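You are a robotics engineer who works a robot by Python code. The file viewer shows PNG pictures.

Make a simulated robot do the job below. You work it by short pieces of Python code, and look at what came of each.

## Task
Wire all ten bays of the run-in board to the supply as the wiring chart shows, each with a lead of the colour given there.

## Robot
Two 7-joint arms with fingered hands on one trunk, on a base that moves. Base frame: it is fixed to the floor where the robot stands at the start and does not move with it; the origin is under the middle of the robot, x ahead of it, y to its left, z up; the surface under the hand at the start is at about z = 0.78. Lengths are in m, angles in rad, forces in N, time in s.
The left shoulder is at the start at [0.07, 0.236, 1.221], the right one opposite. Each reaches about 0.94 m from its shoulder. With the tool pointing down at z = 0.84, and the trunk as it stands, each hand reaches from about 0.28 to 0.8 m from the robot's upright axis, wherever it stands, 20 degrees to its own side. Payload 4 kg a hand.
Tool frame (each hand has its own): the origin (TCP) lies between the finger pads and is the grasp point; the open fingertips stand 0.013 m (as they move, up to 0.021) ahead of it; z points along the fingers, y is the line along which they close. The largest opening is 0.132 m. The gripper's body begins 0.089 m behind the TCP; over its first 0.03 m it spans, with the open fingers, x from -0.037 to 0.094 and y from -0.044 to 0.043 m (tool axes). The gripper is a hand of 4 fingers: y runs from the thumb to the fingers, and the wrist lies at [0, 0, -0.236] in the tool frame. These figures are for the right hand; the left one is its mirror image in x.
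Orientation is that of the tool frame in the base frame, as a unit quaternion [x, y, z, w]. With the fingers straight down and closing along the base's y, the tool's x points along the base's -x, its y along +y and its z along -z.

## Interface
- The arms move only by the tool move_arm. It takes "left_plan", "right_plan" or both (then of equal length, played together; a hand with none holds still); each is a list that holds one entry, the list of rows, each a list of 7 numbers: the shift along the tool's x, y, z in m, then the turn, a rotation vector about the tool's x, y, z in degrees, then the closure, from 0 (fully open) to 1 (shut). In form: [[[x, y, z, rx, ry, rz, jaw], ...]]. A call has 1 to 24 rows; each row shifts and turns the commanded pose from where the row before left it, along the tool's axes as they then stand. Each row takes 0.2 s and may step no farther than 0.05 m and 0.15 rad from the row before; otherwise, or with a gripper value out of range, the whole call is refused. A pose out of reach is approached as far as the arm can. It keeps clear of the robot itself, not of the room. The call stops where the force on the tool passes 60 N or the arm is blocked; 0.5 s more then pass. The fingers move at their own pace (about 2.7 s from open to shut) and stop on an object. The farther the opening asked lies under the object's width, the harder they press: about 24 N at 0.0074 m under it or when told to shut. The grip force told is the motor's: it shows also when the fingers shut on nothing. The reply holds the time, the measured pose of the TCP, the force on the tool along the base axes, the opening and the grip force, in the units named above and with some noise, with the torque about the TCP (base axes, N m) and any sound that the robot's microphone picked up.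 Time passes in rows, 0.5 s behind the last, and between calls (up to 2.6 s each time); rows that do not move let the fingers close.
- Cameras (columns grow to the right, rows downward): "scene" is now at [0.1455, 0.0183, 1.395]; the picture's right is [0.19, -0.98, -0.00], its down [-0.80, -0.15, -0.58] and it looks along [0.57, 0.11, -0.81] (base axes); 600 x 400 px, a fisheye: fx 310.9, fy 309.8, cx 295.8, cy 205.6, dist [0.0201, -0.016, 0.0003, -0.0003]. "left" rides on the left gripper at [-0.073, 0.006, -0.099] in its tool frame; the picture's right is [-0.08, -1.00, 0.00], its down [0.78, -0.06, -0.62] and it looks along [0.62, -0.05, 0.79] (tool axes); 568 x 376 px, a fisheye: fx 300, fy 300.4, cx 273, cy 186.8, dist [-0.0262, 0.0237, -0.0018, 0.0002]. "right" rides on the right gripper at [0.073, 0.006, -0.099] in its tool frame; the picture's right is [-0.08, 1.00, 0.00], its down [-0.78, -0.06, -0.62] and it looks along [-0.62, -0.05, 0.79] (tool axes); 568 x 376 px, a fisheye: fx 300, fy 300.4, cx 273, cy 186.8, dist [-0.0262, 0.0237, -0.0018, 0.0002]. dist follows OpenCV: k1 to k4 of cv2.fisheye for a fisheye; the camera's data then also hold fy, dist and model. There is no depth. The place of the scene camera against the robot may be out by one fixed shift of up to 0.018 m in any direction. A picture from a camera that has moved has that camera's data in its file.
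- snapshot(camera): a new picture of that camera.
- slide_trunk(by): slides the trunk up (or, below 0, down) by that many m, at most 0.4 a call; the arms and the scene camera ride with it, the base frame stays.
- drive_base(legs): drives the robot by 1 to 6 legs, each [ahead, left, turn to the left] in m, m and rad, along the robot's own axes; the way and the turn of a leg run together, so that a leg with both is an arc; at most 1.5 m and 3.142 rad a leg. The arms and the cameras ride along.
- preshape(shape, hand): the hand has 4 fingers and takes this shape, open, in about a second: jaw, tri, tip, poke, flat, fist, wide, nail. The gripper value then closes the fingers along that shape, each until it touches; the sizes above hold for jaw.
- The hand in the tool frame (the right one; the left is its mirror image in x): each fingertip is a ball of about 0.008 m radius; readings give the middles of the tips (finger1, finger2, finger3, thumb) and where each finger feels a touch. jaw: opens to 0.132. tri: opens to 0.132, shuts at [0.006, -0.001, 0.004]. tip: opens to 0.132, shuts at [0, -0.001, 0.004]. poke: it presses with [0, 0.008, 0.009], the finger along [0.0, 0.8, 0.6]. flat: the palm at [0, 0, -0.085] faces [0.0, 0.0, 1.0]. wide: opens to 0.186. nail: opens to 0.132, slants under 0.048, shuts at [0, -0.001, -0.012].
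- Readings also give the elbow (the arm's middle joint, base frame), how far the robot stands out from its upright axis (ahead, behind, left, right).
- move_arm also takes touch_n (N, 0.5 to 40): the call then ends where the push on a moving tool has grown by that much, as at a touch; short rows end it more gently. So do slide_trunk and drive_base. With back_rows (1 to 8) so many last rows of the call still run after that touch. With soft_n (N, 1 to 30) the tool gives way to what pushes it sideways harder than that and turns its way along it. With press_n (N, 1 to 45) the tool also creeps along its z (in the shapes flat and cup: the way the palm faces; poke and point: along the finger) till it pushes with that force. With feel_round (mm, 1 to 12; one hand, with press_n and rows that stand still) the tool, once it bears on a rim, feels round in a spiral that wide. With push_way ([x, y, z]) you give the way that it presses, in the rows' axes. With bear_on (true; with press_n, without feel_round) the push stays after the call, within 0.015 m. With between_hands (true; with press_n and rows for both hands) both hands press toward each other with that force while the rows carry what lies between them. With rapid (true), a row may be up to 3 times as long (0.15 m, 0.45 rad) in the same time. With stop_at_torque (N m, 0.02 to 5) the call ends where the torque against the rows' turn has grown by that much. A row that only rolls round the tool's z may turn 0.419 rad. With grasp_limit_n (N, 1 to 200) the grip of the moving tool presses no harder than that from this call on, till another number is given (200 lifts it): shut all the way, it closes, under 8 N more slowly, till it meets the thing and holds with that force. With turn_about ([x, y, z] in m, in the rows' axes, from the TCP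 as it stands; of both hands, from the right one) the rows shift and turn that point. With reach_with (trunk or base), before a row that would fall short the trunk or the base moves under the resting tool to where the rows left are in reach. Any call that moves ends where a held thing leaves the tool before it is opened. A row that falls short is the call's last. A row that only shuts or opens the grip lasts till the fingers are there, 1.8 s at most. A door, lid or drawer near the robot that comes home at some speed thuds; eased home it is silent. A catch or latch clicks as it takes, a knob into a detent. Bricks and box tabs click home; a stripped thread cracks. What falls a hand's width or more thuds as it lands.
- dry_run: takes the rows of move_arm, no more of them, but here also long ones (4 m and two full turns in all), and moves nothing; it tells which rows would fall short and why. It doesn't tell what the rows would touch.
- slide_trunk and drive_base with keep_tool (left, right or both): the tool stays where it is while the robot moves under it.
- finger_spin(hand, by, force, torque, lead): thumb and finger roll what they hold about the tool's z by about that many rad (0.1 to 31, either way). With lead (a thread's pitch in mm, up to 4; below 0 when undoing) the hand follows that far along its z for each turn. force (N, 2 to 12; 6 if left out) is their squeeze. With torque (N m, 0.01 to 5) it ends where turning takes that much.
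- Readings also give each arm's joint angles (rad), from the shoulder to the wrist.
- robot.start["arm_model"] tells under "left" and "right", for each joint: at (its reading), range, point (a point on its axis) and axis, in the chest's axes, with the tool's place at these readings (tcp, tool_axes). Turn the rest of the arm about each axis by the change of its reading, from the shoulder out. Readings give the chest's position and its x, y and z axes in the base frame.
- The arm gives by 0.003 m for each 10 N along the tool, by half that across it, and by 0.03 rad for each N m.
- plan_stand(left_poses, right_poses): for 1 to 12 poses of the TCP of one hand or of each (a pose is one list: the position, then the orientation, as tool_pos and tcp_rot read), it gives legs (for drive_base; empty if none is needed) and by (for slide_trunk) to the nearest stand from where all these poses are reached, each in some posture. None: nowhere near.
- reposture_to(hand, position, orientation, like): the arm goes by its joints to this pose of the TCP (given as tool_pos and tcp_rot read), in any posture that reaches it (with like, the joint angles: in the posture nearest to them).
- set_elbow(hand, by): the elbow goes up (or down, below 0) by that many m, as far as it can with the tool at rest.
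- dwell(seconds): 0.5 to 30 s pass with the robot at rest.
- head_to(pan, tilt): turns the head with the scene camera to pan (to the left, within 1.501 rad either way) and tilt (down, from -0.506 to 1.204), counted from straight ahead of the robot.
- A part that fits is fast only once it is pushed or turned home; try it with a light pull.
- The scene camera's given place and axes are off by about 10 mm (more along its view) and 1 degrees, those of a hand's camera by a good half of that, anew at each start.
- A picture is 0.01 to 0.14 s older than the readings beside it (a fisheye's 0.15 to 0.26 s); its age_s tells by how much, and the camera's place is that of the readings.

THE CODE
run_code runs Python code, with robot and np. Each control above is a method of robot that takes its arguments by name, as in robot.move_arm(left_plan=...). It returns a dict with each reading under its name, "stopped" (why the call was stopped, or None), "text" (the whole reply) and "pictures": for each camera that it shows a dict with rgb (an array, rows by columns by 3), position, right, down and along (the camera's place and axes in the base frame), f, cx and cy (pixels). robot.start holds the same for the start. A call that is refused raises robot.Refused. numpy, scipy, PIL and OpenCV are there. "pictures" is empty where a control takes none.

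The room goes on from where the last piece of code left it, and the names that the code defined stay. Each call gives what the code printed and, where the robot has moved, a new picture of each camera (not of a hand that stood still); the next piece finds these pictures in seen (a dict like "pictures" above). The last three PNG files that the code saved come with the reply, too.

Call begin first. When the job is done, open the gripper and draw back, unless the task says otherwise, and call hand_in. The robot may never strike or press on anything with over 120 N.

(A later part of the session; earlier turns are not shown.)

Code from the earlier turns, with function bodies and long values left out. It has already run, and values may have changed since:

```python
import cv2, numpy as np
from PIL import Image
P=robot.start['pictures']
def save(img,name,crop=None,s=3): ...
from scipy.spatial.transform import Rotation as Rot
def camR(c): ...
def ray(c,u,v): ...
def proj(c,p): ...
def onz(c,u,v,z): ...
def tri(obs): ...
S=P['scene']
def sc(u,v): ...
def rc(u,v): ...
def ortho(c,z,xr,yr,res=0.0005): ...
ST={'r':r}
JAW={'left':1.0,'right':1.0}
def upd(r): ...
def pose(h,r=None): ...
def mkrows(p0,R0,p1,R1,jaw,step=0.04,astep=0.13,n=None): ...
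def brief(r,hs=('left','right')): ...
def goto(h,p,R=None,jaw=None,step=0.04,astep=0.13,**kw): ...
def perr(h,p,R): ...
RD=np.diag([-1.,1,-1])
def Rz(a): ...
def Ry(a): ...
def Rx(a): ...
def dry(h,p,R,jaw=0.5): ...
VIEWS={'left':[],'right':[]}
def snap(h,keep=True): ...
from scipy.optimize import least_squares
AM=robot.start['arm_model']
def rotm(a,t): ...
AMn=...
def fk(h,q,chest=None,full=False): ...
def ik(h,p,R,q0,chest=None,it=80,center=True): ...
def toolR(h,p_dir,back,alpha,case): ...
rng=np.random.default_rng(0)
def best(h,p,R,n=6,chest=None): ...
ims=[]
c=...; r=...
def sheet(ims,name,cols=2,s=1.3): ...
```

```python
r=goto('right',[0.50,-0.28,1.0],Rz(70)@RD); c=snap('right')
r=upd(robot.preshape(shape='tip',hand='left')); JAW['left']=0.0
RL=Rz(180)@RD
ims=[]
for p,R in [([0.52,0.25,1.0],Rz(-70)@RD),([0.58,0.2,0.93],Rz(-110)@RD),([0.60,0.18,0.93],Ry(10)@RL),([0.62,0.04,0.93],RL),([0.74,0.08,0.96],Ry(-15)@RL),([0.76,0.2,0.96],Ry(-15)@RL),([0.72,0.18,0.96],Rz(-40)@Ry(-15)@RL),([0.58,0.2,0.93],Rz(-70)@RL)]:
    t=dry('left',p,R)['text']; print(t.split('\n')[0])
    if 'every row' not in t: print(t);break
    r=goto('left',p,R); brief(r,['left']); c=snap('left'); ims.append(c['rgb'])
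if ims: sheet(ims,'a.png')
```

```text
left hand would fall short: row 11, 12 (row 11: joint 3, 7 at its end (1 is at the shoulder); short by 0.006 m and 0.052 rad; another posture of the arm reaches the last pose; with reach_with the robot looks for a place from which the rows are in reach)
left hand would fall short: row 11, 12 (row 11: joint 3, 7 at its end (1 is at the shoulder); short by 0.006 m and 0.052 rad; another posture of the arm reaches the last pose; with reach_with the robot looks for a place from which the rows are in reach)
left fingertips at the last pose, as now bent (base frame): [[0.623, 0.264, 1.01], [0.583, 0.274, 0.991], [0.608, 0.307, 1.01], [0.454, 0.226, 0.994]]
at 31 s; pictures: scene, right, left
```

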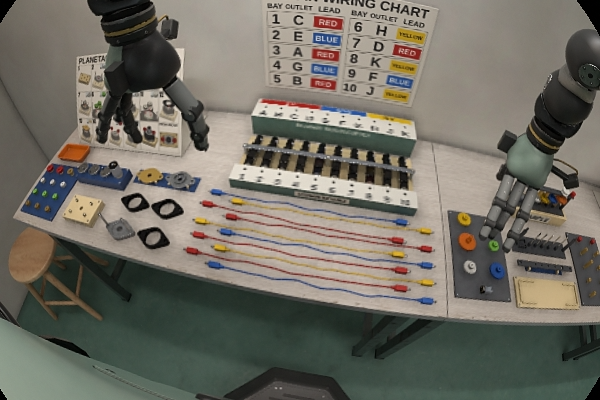

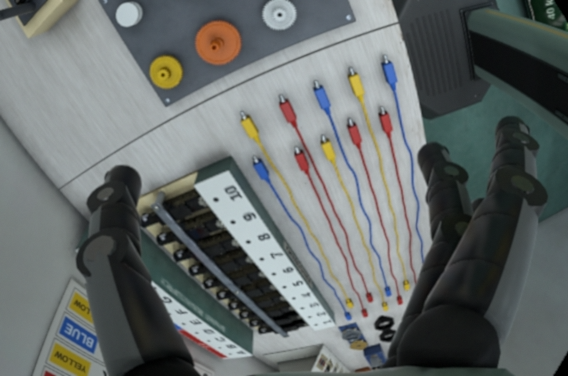

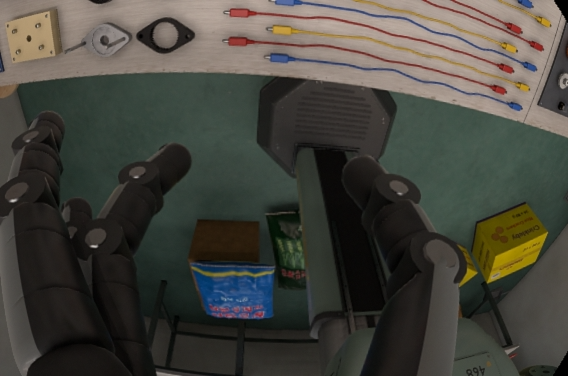

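```python
ims=[]
for p,R in [([0.52,0.27,1.0],Rz(90)@RD),([0.58,0.2,0.93],Rz(-70)@RL),([0.60,0.18,0.93],Ry(10)@RL),([0.62,0.04,0.93],RL),([0.74,0.08,0.96],Ry(-15)@RL),([0.76,0.2,0.96],Ry(-15)@RL),([0.72,0.18,0.96],Rz(-40)@Ry(-15)@RL),([0.48,0.27,0.86],Rz(-10)@RL)]:
    t=dry('left',p,R)['text']; print(t.split('\n')[0])
    if 'every row' not in t: print(t);break
    if p[2]<0.9: goto('left',[p[0],p[1],0.96],R)
    r=goto('left',p,R,jaw=0.0); brief(r,['left']); c=snap('left'); ims.append(c['rgb'])
if ims: sheet(ims,'a.png')
```

```text
every row is in reach
left p [0.5206 0.2691 1.    ] F [0.2, -1.0, 0.6] w 0.1321 g 0.1 q [2.238, 0.73, -2.227, 1.852, -1.269, 0.412, -0.546]
every row is in reach
left p [0.5822 0.2032 0.9289] F [0.4, -0.4, -0.5] w 0.1321 g 0.1 q [1.993, 0.503, -2.173, 1.599, -1.169, 0.349, -0.164]
every row is in reach
left p [0.5977 0.1785 0.9295] F [-0.1, -0.3, 0.8] w 0.1321 g 0.0 q [1.902, 0.3, -2.185, 1.232, -1.306, 0.604, 0.867]
every row is in reach
left p [0.621  0.04   0.9323] F [-0.1, -0.6, 0.4] w 0.1321 g 0.1 q [1.874, 0.072, -2.072, 1.189, -1.232, 0.447, 1.119]
every row is in reach
left p [0.7368 0.0781 0.9592] F [0.1, 0.8, 0.4] w 0.1321 g 0.1 q [1.866, 0.063, -2.142, 0.956, -1.105, 0.344, 0.967]
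every row is in reach
left p [0.7594 0.203  0.9598] F [0.3, -1.3, 0.0] w 0.1321 g 0.1 q [1.873, 0.253, -2.197, 0.937, -1.068, 0.384, 0.771]
every row is in reach
left p [0.7202 0.1784 0.9585] F [-0.7, 0.0, 0.0] w 0.1321 g 0.2 q [1.937, 0.382, -2.204, 1.176, -0.946, 0.45, 0.206]
every row is in reach
left p [0.4765 0.2712 0.8599] F [0.5, -0.5, -0.5] w 0.1321 g 0.1 q [1.923, 0.833, -2.208, 1.976, -1.136, 0.073, 0.908]
at 52 s; pictures: scene, left, a.png
```

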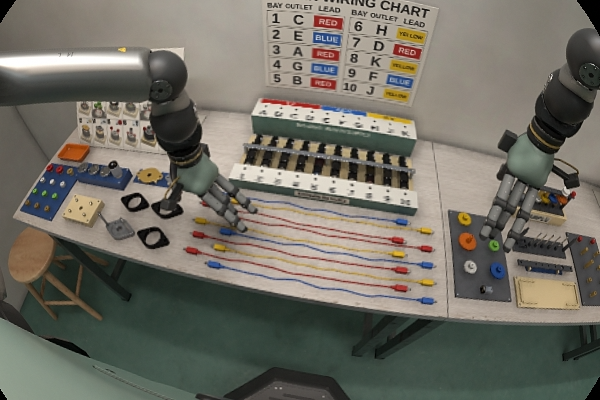

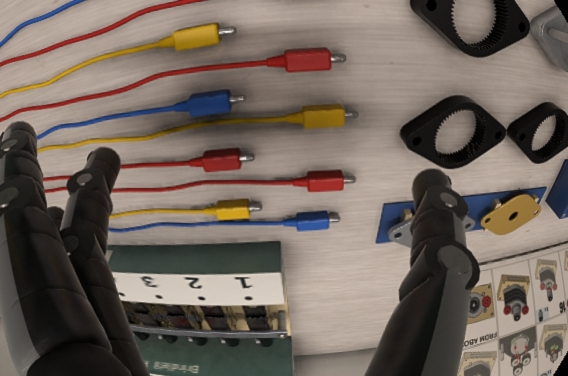

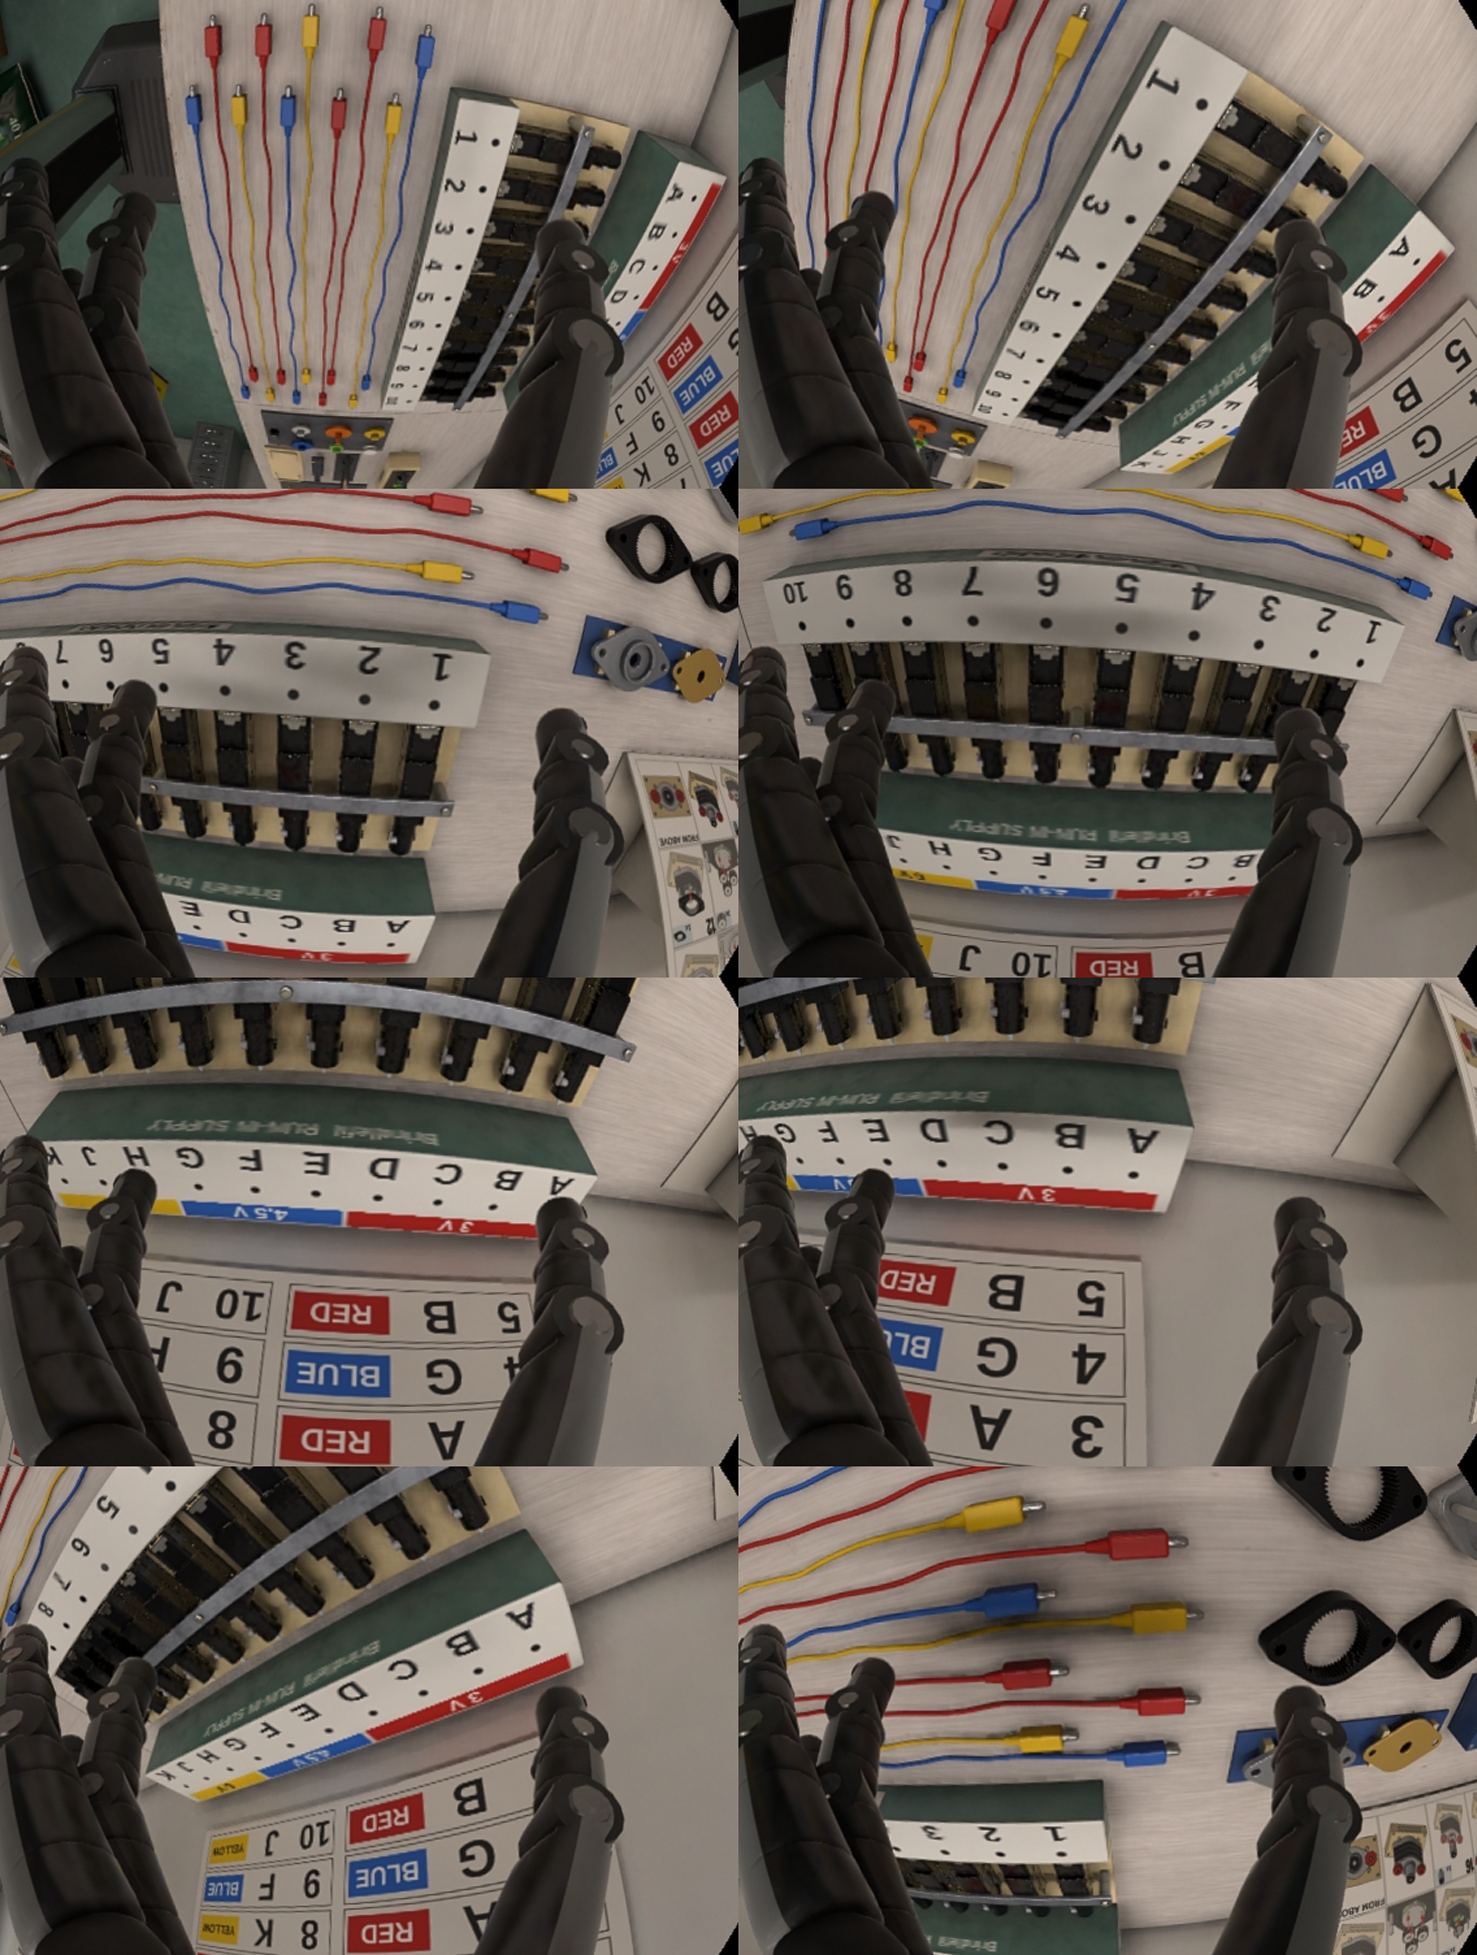

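```python
def blob(c,u,v,rad=5):
    g=c['rgb'].astype(float).mean(2)
    for it in range(3):
        x0,y0=int(round(u)),int(round(v))
        if x0<rad+1 or y0<rad+1 or x0>566-rad or y0>374-rad: return None
        w=g[y0-rad:y0+rad+1,x0-rad:x0+rad+1]
        bg=np.percentile(w,75);mn=w.min()
        m=np.clip(bg-w-0.3*(bg-mn),0,None)
        n,lab=cv2.connectedComponents((m>0).astype(np.uint8))
        if n<2: return None
        Y,X=np.mgrid[-rad:rad+1,-rad:rad+1]
        k=min(range(1,n),key=lambda k:(np.hypot(X+x0-u,Y+y0-v)[lab==k]).min())
        m=m*(lab==k); u=x0+(m*X).sum()/m.sum(); v=y0+(m*Y).sum()/m.sum()
    mk=lab==k
    if mk[0].any() or mk[-1].any() or mk[:,0].any() or mk[:,-1].any() or bg<90 or mn>0.7*bg: return None
    return u,v
NAMES=[str(i) for i in range(1,11)]+list('ABCDEFGHJK')
def sh(i,x,y): return ((x+.5)/1.3-.5-568*(i%2),(y+.5)/1.3-.5-376*(i//2))
seeds={'right':{2:[('10',239,211),('8',372,199),('5',None,None),('4',612,187),('K',291,445),('G',436,439)],3:[('10',812,186),('5',1104,143),('1',1355,138),('E',1123,390),('C',1217,380)],4:[('J',191,709),('F',362,699),('B',584,686)],5:[('K',1014,689),('F',1272,667)],6:[('K',148,1151),('D',441,1266),('6',547,1021)],7:[('10',959,1043),('6',1091,1254),('3',1143,1334)]},
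'left':{0:[('1',489,141),('5',448,300),('A',693,201)],1:[('1',1202,104),('5',1076,303),('A',1417,262)],2:[('1',434,705),('5',163,687),('A',390,944)],3:[('10',802,625),('6',1046,623),('1',1360,663),('E',1093,879)],4:[('G',198,1186),('B',493,1206)],5:[('A',1133,1173),('E',885,1156)],6:[('A',535,1646),('E',317,1734)],7:[('1',1061,1854)]}}
OBS=[]
for h in seeds:
    for vi,l in seeds[h].items():
        for n,x,y in l:
            if x is None: continue
            u,v=sh(vi-2 if h=='right' else vi,x,y); b=blob(VIEWS[h][vi],u,v,6)
            OBS.append((h,vi,NAMES.index(n),b if b else (u,v)))
CAL={'left':np.zeros(6),'right':np.zeros(6)}
def cc(c,h,x=None):
    x=CAL[h] if x is None else x
    R=camR(c); U,_,Vt=np.linalg.svd(R); R=U@Vt
    d=dict(c); d['position']=c['position']+R@x[:3]; R2=R@Rot.from_rotvec(x[3:]).as_matrix()
    d['right'],d['down'],d['along']=R2.T; return d
def holes(x):
    o=[]
    for k in range(2):
        c=x[k*3:k*3+3];yaw=x[6+k];pitch=x[8]
        o+= [c+(4.5-i)*pitch*np.array([-np.sin(yaw),np.cos(yaw),0]) for i in range(10)]
    return np.array(o)
def resid(x):
    H=holes(x);cs={}
    out=[]
    for h,vi,k,uv in OBS:
        if (h,vi) not in cs: cs[h,vi]=cc(VIEWS[h][vi],h,x[9:15] if h=='left' else x[15:21])
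        out.append(proj(cs[h,vi],H[k])-uv)
    return np.r_[np.ravel(out),x[9:12]/0.01,x[15:18]/0.01]
x0=np.r_[0.635,0.045,0.82,0.85,0.045,0.86,0,0,0.045,np.zeros(12)]
s=least_squares(resid,x0,loss='soft_l1');print(s.x,np.std(resid(s.x)))
for rep in range(2):
    CAL={'left':s.x[9:15],'right':s.x[15:21]};H=holes(s.x);OBS=[]
    for h in VIEWS:
        for vi,c in enumerate(VIEWS[h]):
            c2=cc(c,h)
            for k in range(20):
                uv=proj(c2,H[k]);d=np.linalg.norm(H[k]-c2['position'])
                if d>0.3: continue
                b=blob(c,*uv,6 if d<0.23 else 4)
                if b and np.hypot(*(b-uv))<3: OBS.append((h,vi,k,np.array(b)))
    s=least_squares(resid,s.x,loss='soft_l1');print(len(OBS),s.x,np.std(resid(s.x)))
CAL={'left':s.x[9:15],'right':s.x[15:21]};H=holes(s.x);XS=s.x
rs=resid(s.x)[:-6].reshape(-1,2)
for h in VIEWS:
    for vi in range(len(VIEWS[h])):
        m=[i for i,o in enumerate(OBS) if o[:2]==(h,vi)]
        if m: print(h,vi,len(m),rs[m].mean(0),rs[m].std(0))
print(H)
```

```text
[ 0.6383  0.0383  0.8157  0.8535  0.038   0.8514 -0.0018  0.0006  0.044   0.0021 -0.0021  0.0059 -0.0042  0.0036 -0.0038 -0.0012  0.0025 -0.0019  0.0026
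 -0.0014  0.012 ] 0.5080468631287564
34 [ 0.6386  0.0379  0.8156  0.8538  0.0378  0.8509 -0.0028 -0.0008  0.044   0.0029 -0.0016  0.0059 -0.0031  0.0005 -0.0044 -0.0019  0.0046 -0.001   0.0116
 -0.0007  0.0137] 0.3775622107464924
33 [ 0.6386  0.038   0.8156  0.8539  0.0378  0.8509 -0.0028 -0.0008  0.044   0.003  -0.0017  0.0059 -0.0032  0.0002 -0.0045 -0.0019  0.0046 -0.001   0.0117
 -0.0008  0.0138] 0.3823650073311421
left 1 1 [ 0.0929 -0.3593] [0. 0.]
left 2 1 [-0.6676 -0.2845] [0. 0.]
left 3 3 [0.0529 0.0126] [0.439  0.3121]
left 4 3 [ 0.0811 -0.1648] [0.2944 0.1288]
left 5 2 [0.4053 0.7596] [0.0274 0.0328]
left 6 1 [-0.5819  0.1573] [0. 0.]
left 7 1 [-0.2176 -0.2966] [0. 0.]
right 0 2 [0.1934 0.9469] [0.0181 0.0104]
right 3 6 [ 0.112  -0.0087] [0.1317 0.0377]
right 4 3 [-0.6124 -0.0626] [0.1566 0.1741]
right 5 3 [-0.0046 -0.4923] [0.0551 0.2121]
right 6 5 [0.1422 0.1509] [0.1286 0.2738]
right 7 2 [-0.0502 -0.3866] [0.0045 0.576 ]
[[ 0.6392  0.2359  0.8156]
 [ 0.6391  0.1919  0.8156]
 [ 0.6389  0.1479  0.8156]
 [ 0.6388  0.1039  0.8156]
 [ 0.6387  0.0599  0.8156]
 [ 0.6386  0.016   0.8156]
 [ 0.6384 -0.028   0.8156]
 [ 0.6383 -0.072   0.8156]
 [ 0.6382 -0.116   0.8156]
 [ 0.6381 -0.16    0.8156]
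 [ 0.854   0.2357  0.8509]
 [ 0.854   0.1917  0.8509]
 [ 0.8539  0.1477  0.8509]
 [ 0.8539  0.1037  0.8509]
 [ 0.8539  0.0598  0.8509]
 [ 0.8538  0.0158  0.8509]
 [ 0.8538 -0.0282  0.8509]
 [ 0.8538 -0.0722  0.8509]
 [ 0.8537 -0.1162  0.8509]
 [ 0.8537 -0.1602  0.8509]]
at 52 s; pictures: none, as the robot has not moved
```

```python
def blob(c,u,v,rad=7):
    g=c['rgb'].astype(float).mean(2)
    x0,y0=int(round(u)),int(round(v))
    if x0<rad+1 or y0<rad+1 or x0>566-rad or y0>374-rad: return None
    w=g[y0-rad:y0+rad+1,x0-rad:x0+rad+1]
    Y,X=np.mgrid[-rad:rad+1,-rad:rad+1]
    near=np.hypot(X+x0-u,Y+y0-v)<3
    bg=np.percentile(w,70);mn=w[near].min()
    if bg<70 or mn>0.75*bg: return None
    m=np.clip(bg-w-0.4*(bg-mn),0,None)
    n,lab=cv2.connectedComponents((m>0).astype(np.uint8))
    k=lab[near][np.argmin(w[near])]; mk=lab==k
    if mk[0].any() or mk[-1].any() or mk[:,0].any() or mk[:,-1].any(): return None
    m=np.minimum(m,0.4*(bg-mn))*mk
    return np.array([x0+(m*X).sum()/m.sum(),y0+(m*Y).sum()/m.sum()])
def refit(show=True):
    global OBS,CAL,H,XS
    OBS=[]
    for h in VIEWS:
        for vi,c in enumerate(VIEWS[h]):
            c2=cc(c,h)
            for k in range(20):
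                uv=proj(c2,H[k]);d=np.linalg.norm(H[k]-c2['position'])
                if d>0.33: continue
                b=blob(c,*uv)
                if b is not None and np.hypot(*(b-uv))<3: OBS.append((h,vi,k,b))
    s=least_squares(resid,XS,loss='soft_l1',f_scale=0.5);print(len(OBS),s.x,np.std(resid(s.x)))
    CAL={'left':s.x[9:15],'right':s.x[15:21]};H=holes(s.x);XS=s.x
    rs=resid(s.x)[:-6].reshape(-1,2)
    if show:
      for h in VIEWS:
        for vi in range(len(VIEWS[h])):
            m=[i for i,o in enumerate(OBS) if o[:2]==(h,vi)]
            if m: print(h,vi,len(m),rs[m].mean(0),rs[m].std(0))
refit(False);refit()
print(H[[0,9,10,19]])
def mark(c,h,pts,s=2.5,crop=None,col=(255,0,255)):
    c2=cc(c,h) if h in CAL else c; img=c['rgb']; o=np.zeros(2)
    if crop: img=img[crop[1]:crop[3],crop[0]:crop[2]]; o=np.array(crop[:2])
    im=cv2.resize(img,None,fx=s,fy=s,interpolation=cv2.INTER_CUBIC)
    for p in pts:
        uv=(proj(c2,p)-o+.5)*s-.5; cv2.drawMarker(im,(int(round(uv[0])),int(round(uv[1]))),col,cv2.MARKER_CROSS,8,1)
    return im
Image.fromarray(np.vstack([mark(VIEWS['left'][1],'left',H),mark(VIEWS['right'][7],'right',H)])).save('a.png')
Lv=[cc(c,'left') for c in VIEWS['left']];Rv=[cc(c,'right') for c in VIEWS['right']]
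print('chart corner',tri([(Rv[5],*sh(3,1008,771)),(Rv[6],*sh(4,108,1224))]))
print('chart corner L',tri([(Lv[5],*sh(5,1141,1258)),(Lv[4],*sh(4,563,1297))]))
print('bar screw',tri([(Rv[3],*sh(1,1081,254)),(Rv[4],*sh(2,383,499)),(Rv[6],*sh(4,484,1113))]))
```

```text
95 [ 0.6384  0.0383  0.8159  0.8535  0.0379  0.8514 -0.0035  0.0018  0.044   0.003  -0.0016  0.0057 -0.003   0.0005 -0.0036 -0.0015  0.0025 -0.0021  0.0021
 -0.0011  0.0143] 0.3904138756428676
96 [ 0.6384  0.0383  0.8159  0.8535  0.038   0.8515 -0.0035  0.0018  0.044   0.003  -0.0016  0.0057 -0.0029  0.0005 -0.0037 -0.0016  0.0026 -0.0021  0.0024
 -0.0007  0.0145] 0.3907800864734474
left 0 1 [0.8194 0.0168] [0. 0.]
left 1 5 [-0.0497 -0.4141] [0.0343 0.1592]
left 2 7 [-0.5661 -0.1243] [0.0936 0.1319]
left 3 10 [0.1611 0.0104] [0.3696 0.3218]
left 4 6 [ 0.0957 -0.0537] [0.3775 0.1262]
left 5 6 [0.3616 0.7835] [0.0703 0.318 ]
left 6 8 [-0.2317  0.0596] [0.3648 0.1339]
left 7 3 [ 0.1211 -0.112 ] [0.0571 0.0423]
right 0 6 [0.0379 0.6071] [0.1199 0.0171]
right 1 2 [0.4744 0.4244] [0.0564 0.025 ]
right 2 6 [0.0444 0.2135] [0.067  0.0456]
right 3 10 [ 0.0826 -0.0793] [0.1539 0.0221]
right 4 7 [-0.6694 -0.397 ] [0.2598 0.3748]
right 5 5 [-0.1841 -0.4971] [0.1142 0.3236]
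right 6 8 [0.2413 0.305 ] [0.2049 0.3315]
right 7 6 [ 0.0338 -0.3741] [0.023  0.1403]
[[ 0.6391  0.2363  0.8159]
 [ 0.6377 -0.1597  0.8159]
 [ 0.8532  0.236   0.8515]
 [ 0.8539 -0.16    0.8515]]
chart corner (array([ 0.8912, -0.17  ,  0.895 ]), [array([ 0.0954, -0.5943]), array([-0.3038,  0.5316])])
chart corner L (array([0.8551, 0.2366, 0.9204]), [array([-1.6137,  6.3073]), array([ 1.2549, -5.132 ])])
bar screw (array([0.7203, 0.0388, 0.8175]), [array([ 0.7177, -0.5203]), array([-1.471 , -0.5439]), array([-0.1523,  1.0016])])
at 52 s; pictures: a.png
```

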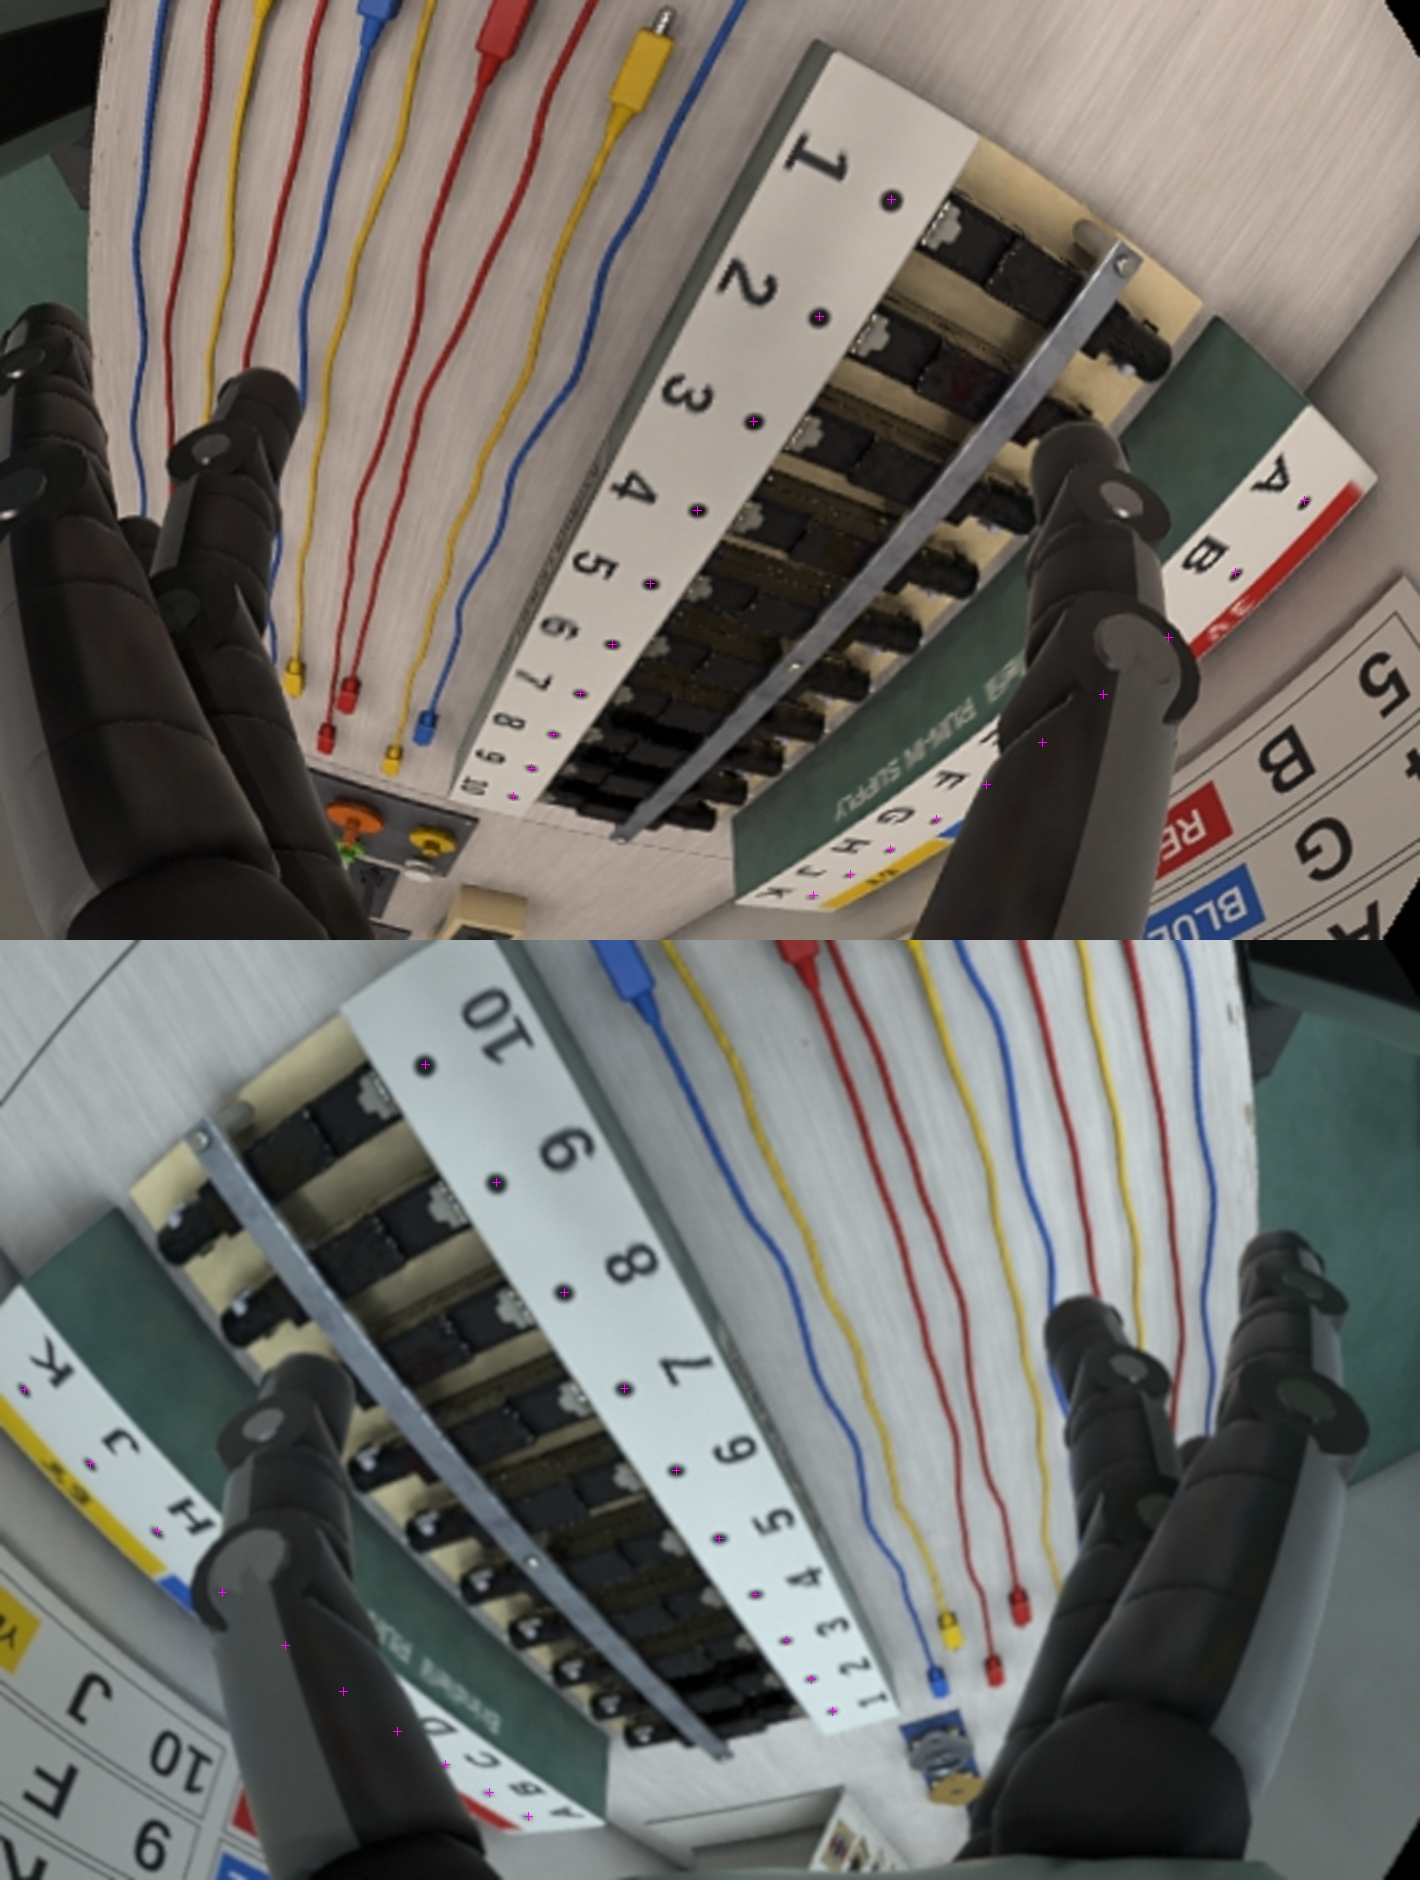

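```python
# table height from plug pin tips / seam, wall from junction
def o2(c,h,z,xr,yr,res): return ortho(cc(c,h),z,xr,yr,res)
print('plate screw',tri([(Rv[1],243/2.5-.3,154/2.5-.3)]*1+[(Rv[8],347,18)]))
print('pin blue R',tri([(Rv[1],755/2.5-.3,613/2.5-.3),(Rv[2],*sh(0,210,113)),(Rv[0],197,30)]))
print('wall junction',[onz(Rv[5],*sh(3,x,y),0.78) for x,y in [(800,692),(930,679)]],[onz(Lv[5],*sh(5,x,y),0.78) for x,y in [(1200,1162),(1380,1190)]])
print('chart BL',tri([(Lv[5],*sh(5,1141,1258)),(Lv[6],*sh(6,490,1737))]))
print('J letter',tri([(Rv[5],*sh(3,1030,799)),(Rv[6],*sh(4,135,1255))]))
def ch(dx,dz): return (np.array([0.004+dx,0,1.2204+dz]),np.eye(3))
def insR(h,alpha,psi):
    s=-1 if h=='right' else 1
    return toolR(h,[0,0,-1],[-np.cos(np.radians(psi)),s*np.sin(np.radians(psi)),0],alpha,'B')
for dx in [0,0.08,0.14]:
  for dz in [-0.1,0,0.1,0.2]:
    o=[]
    for h,p,d in [('right',[0.39,-0.22,0.79],[0,-1,0]),('right',[0.57,-0.16,0.79],[0,-1,0]),('right',[0.56,-0.22,0.79],[0,-1,0])]:
        b=best(h,p,toolR(h,d,[0,0,1],48,'B'),3,ch(dx,dz)); o.append(round(b[0][0],2) if b else None)
    for h,k,psi in [('right',15,40),('right',19,40),('right',0,60),('right',6,60)]:
        b=best(h,H[k]+[0,0,0.02],insR(h,48,psi),3,ch(dx,dz)); o.append(round(b[0][0],2) if b else None)
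    print(dx,dz,*o)
```

```text
plate screw (array([ 0.4107, -0.2926,  0.7839]), [array([0.7812, 1.0076]), array([ 0.5834, -0.4706])])
pin blue R (array([ 0.5741, -0.1798,  0.7849]), [array([-0.1948, -0.2596]), array([-1.3942,  0.4841]), array([ 1.5915, -0.3292])])
wall junction [array([ 0.8858, -0.4417,  0.78  ]), array([ 0.8993, -0.266 ,  0.78  ])] [array([0.9023, 0.3085, 0.78  ]), array([0.908, 0.541, 0.78 ])]
chart BL (array([0.7435, 0.2156, 0.9782]), [array([  0.3072, -16.9612]), array([ 4.9054, 13.7333])])
J letter (array([ 0.8568, -0.1438,  0.9326]), [array([ 0.0069, -5.6092]), array([-1.8519,  5.2371])])
0 -0.1 0.13 0.0 0.0 0.54 0.79 0.46 0.8
0 0 0.07 None 0.04 0.44 0.63 0.43 0.93
0 0.1 0.05 None 0.11 None None 0.33 0.99
0 0.2 0.03 None None None None None 0.83
0.08 -0.1 0.21 0.08 0.06 0.76 0.77 0.53 0.51
0.08 0 0.1 0.06 0.05 0.76 0.94 0.52 0.64
0.08 0.1 0.03 0.0 0.05 0.66 0.98 0.47 0.85
0.08 0.2 0.08 None 0.26 0.33 0.55 0.33 0.99
0.14 -0.1 0.07 0.15 0.11 0.74 0.83 0.54 0.31
0.14 0 0.13 0.1 0.06 0.88 0.93 0.56 0.45
0.14 0.1 0.02 0.04 0.06 0.81 1.06 0.53 0.67
0.14 0.2 0.04 None 0.02 0.66 0.98 0.43 0.97
at 52 s; pictures: none, as the robot has not moved
```

```python
print('legs',[onz(S,*uv,0.0) for uv in [(350,355),(380,357),(128,299)]],'base',[onz(S,*uv,0.2) for uv in [(275,367),(338,380),(228,393)]])
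L0=cc(P['left'],'left'); print('base from left cam',[onz(L0,*uv,0.2) for uv in [(285,82),(385,92),(260,95),(398,105),(258,145),(388,150)]])
r=goto('left',[0.48,0.30,1.0],Rz(-90)@RL)
for t in [30,38,45]:
  for p in [[0.39,-0.22,0.80],[0.48,-0.16,0.80],[0.56,-0.22,0.80]]:
    print(t,p,dry('right',p,toolR('right',[0,-1,0],[0,0,1],90-t,'B'))['text'].split('\n')[0])
```

```text
legs [array([ 0.3832, -0.1775,  0.    ]), array([ 0.3905, -0.3134,  0.    ]), array([0.398 , 0.9323, 0.    ])] base [array([0.2549, 0.1175, 0.2   ]), array([ 0.2467, -0.1191,  0.2   ]), array([0.1154, 0.2642, 0.2   ])]
base from left cam [array([0.1593, 0.185 , 0.2   ]), array([ 0.1704, -0.1865,  0.2   ]), array([0.1026, 0.2686, 0.2   ]), array([ 0.1275, -0.2534,  0.2   ]), array([-0.1059,  0.2637,  0.2   ]), array([-0.0751, -0.2688,  0.2   ])]
30 [0.39, -0.22, 0.8] every row is in reach
30 [0.48, -0.16, 0.8] every row is in reach
30 [0.56, -0.22, 0.8] every row is in reach
38 [0.39, -0.22, 0.8] every row is in reach
38 [0.48, -0.16, 0.8] every row is in reach
38 [0.56, -0.22, 0.8] every row is in reach
45 [0.39, -0.22, 0.8] every row is in reach
45 [0.48, -0.16, 0.8] every row is in reach
45 [0.56, -0.22, 0.8] every row is in reach
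at 55 s; pictures: scene, left
```

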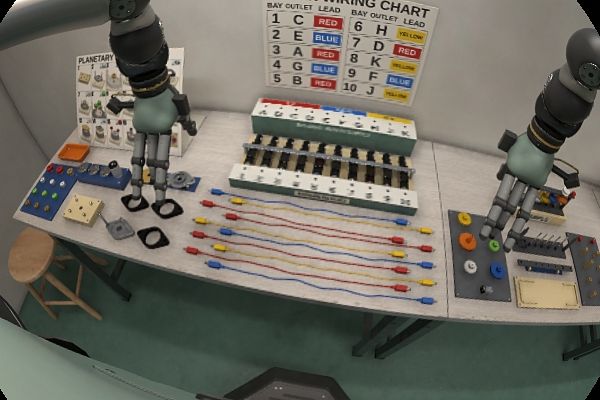

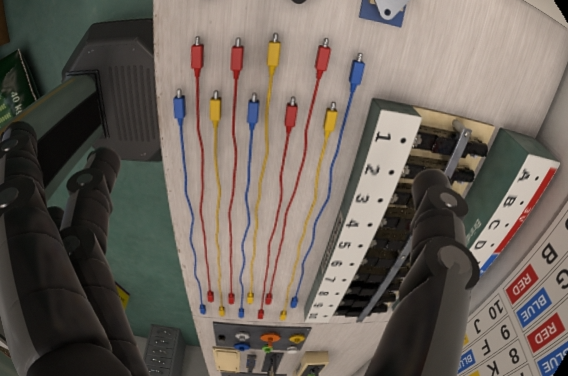

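```python
r=upd(robot.drive_base(legs=[[0.07,0,0]])); brief(r); print(r['robot x, y, heading'])
NV0={h:len(VIEWS[h]) for h in VIEWS}
c=snap('right'); c=snap('left')
for h in ['left','right']:
    c=VIEWS[h][-1]; c2=cc(c,h)
    for k in range(20):
        uv=proj(c2,H[k]); b=blob(c,*uv)
        if b is not None: print(h,NAMES[k],b-uv)
Rp=toolR('right',[0,-1,0],[0,0,1],50,'B')
print(dry('right',[0.42,-0.21,0.86],Rp)['text'])
r=goto('right',[0.42,-0.21,0.86],Rp,jaw=0.75); brief(r); print(perr('right',[0.42,-0.21,0.86],Rp))
c=snap('right'); save(c['rgb'],'a.png',None,2.5)
s=snap('scene'); save(s['rgb'],'b.png',(200,0,600,400),3)
```

```text
left p [0.5536 0.2991 0.9985] F [-0.6, 0.1, 0.6] w 0.1321 g 0.0 q [2.314, 0.86, -2.274, 1.993, -1.29, 0.375, -0.55]
right p [ 0.5717 -0.2837  1.0001] F [0.2, -0.8, -0.4] w 0.1304 g 0.1 q [2.313, 0.778, -2.302, 1.941, -1.23, 0.407, -0.18]
[0.0725, -0.0004, 0.002]
left 1 [-0.5394  0.4146]
left 2 [-0.3825  0.3104]
left 3 [-0.3043  0.1598]
left 4 [-0.2261  0.1358]
left 5 [-0.063  -0.0233]
left 6 [-0.0298 -0.0042]
left 7 [-0.0608  0.1325]
left 8 [-0.0334  0.1101]
left 9 [0.0779 0.1435]
left 10 [ 0.0295 -0.0372]
left A [-0.3169  0.3335]
left B [-0.2533  0.249 ]
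left C [-0.2743  0.1259]
right 1 [-1.0761 -0.4328]
right 2 [-1.0447 -0.4197]
right 3 [-1.0273 -0.5515]
right 4 [-1.1548 -0.2946]
right 5 [-1.1604 -0.398 ]
right 6 [-1.1151 -0.3454]
right 7 [-1.1904 -0.2598]
right 8 [-1.2027 -0.1434]
right 9 [-1.1475 -0.0384]
right 10 [-1.186   0.1213]
right B [-1.1048 -0.4529]
right D [-0.9545 -0.2488]
right E [-0.9185 -0.3239]
right F [-0.6997 -0.2882]
right G [-0.6803 -0.3238]
right H [-0.3761 -0.2007]
every row is in reach
right fingertips at the last pose, as now bent (base frame): [[0.317, -0.22, 0.884], [0.346, -0.213, 0.856], [0.317, -0.185, 0.854], [0.495, -0.212, 0.858]]
left p [0.5539 0.3016 0.9994] F [0.1, 0.8, -0.1] w 0.1321 g 0.0 q [2.314, 0.857, -2.274, 1.991, -1.29, 0.375, -0.548]
right p [ 0.4195 -0.2078  0.8618] F [-0.4, -0.4, -0.4] w 0.0584 g 0.0 q [1.958, -0.113, -2.368, 2.162, -1.29, 0.246, 0.445]
(array([-0.5,  2.2,  1.8]), array([-0.1255, -0.3254,  0.2909]))
at 59 s; pictures: scene, right, left, a.png, b.png
```

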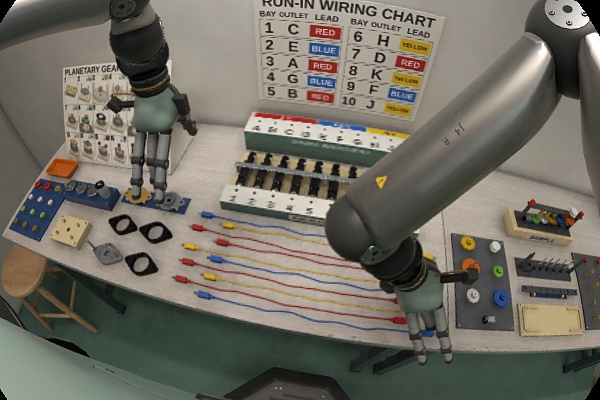

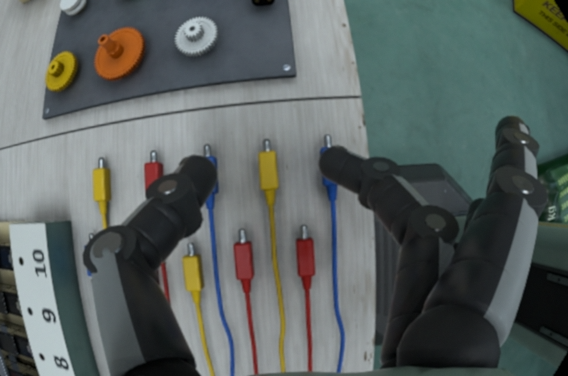

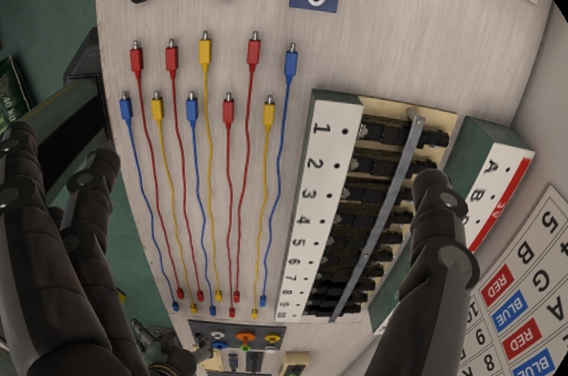

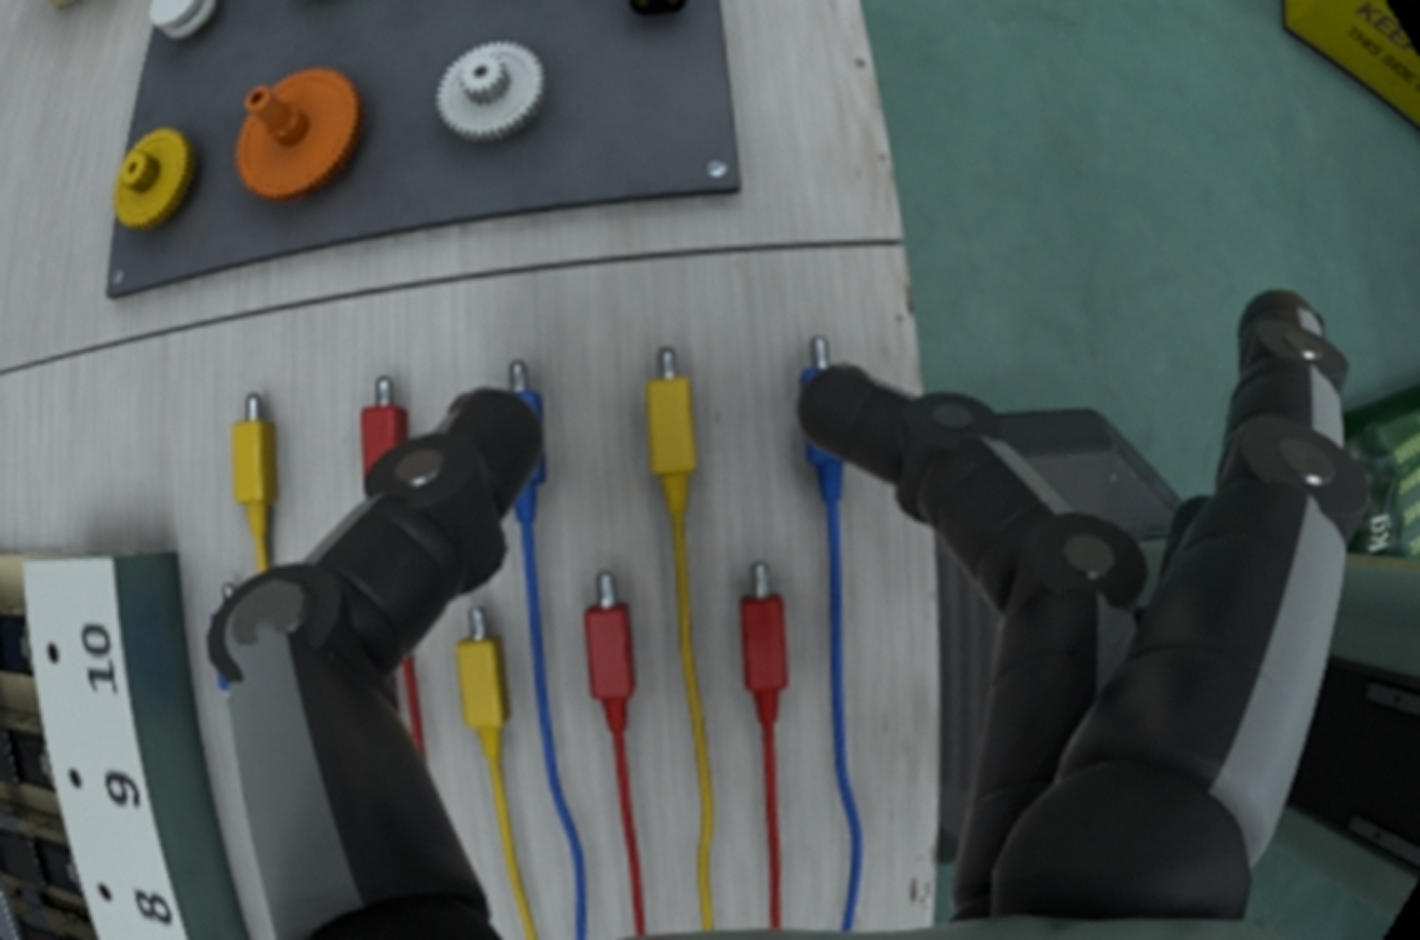

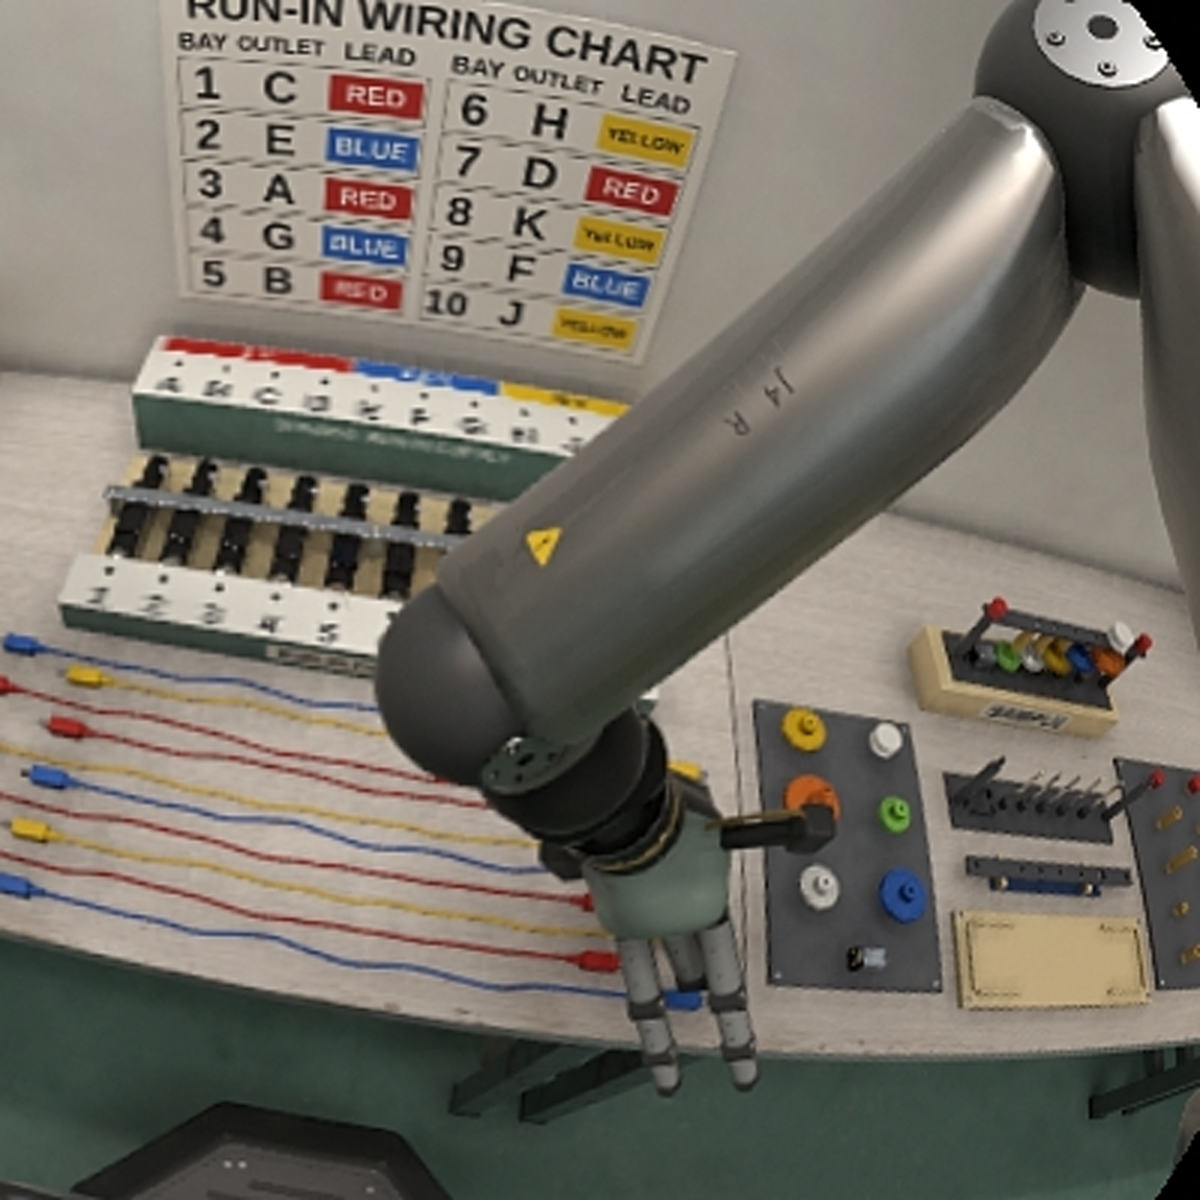

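```python
r=goto('right',[0.395,-0.215,0.835],Rp,jaw=0.45); c=snap('right')
c1=VIEWS['right'][-1];c2=VIEWS['right'][-2];c3=VIEWS['right'][1]
def grid(im,xr,yr,res,st=0.005):
    im=im.copy()
    for x in np.arange(np.ceil(xr[0]/st)*st,xr[1],st):
        v=int(round((xr[1]-x)/res)); cv2.line(im,(0,v),(12,v),(255,0,255),1); cv2.putText(im,'%.0f'%(x*1000),(14,v+4),0,0.35,(0,0,0))
    for y in np.arange(np.ceil(yr[0]/st)*st,yr[1],st):
        u=int(round((yr[1]-y)/res)); cv2.line(im,(u,0),(u,12),(255,0,255),1); cv2.putText(im,'%.0f'%(y*1000),(u-14,24),0,0.35,(0,0,0))
    return im
xr=(0.41,0.445);yr=(-0.25,-0.185)
rows=[np.hstack([grid(o2(c,'right',z,xr,yr,0.0001),xr,yr,0.0001) for z in (0.7855,0.791)]) for c in (c1,c2,c3)]
Image.fromarray(np.vstack(rows)).save('a.png')
```

```text
at 61 s; pictures: scene, right, a.png
```

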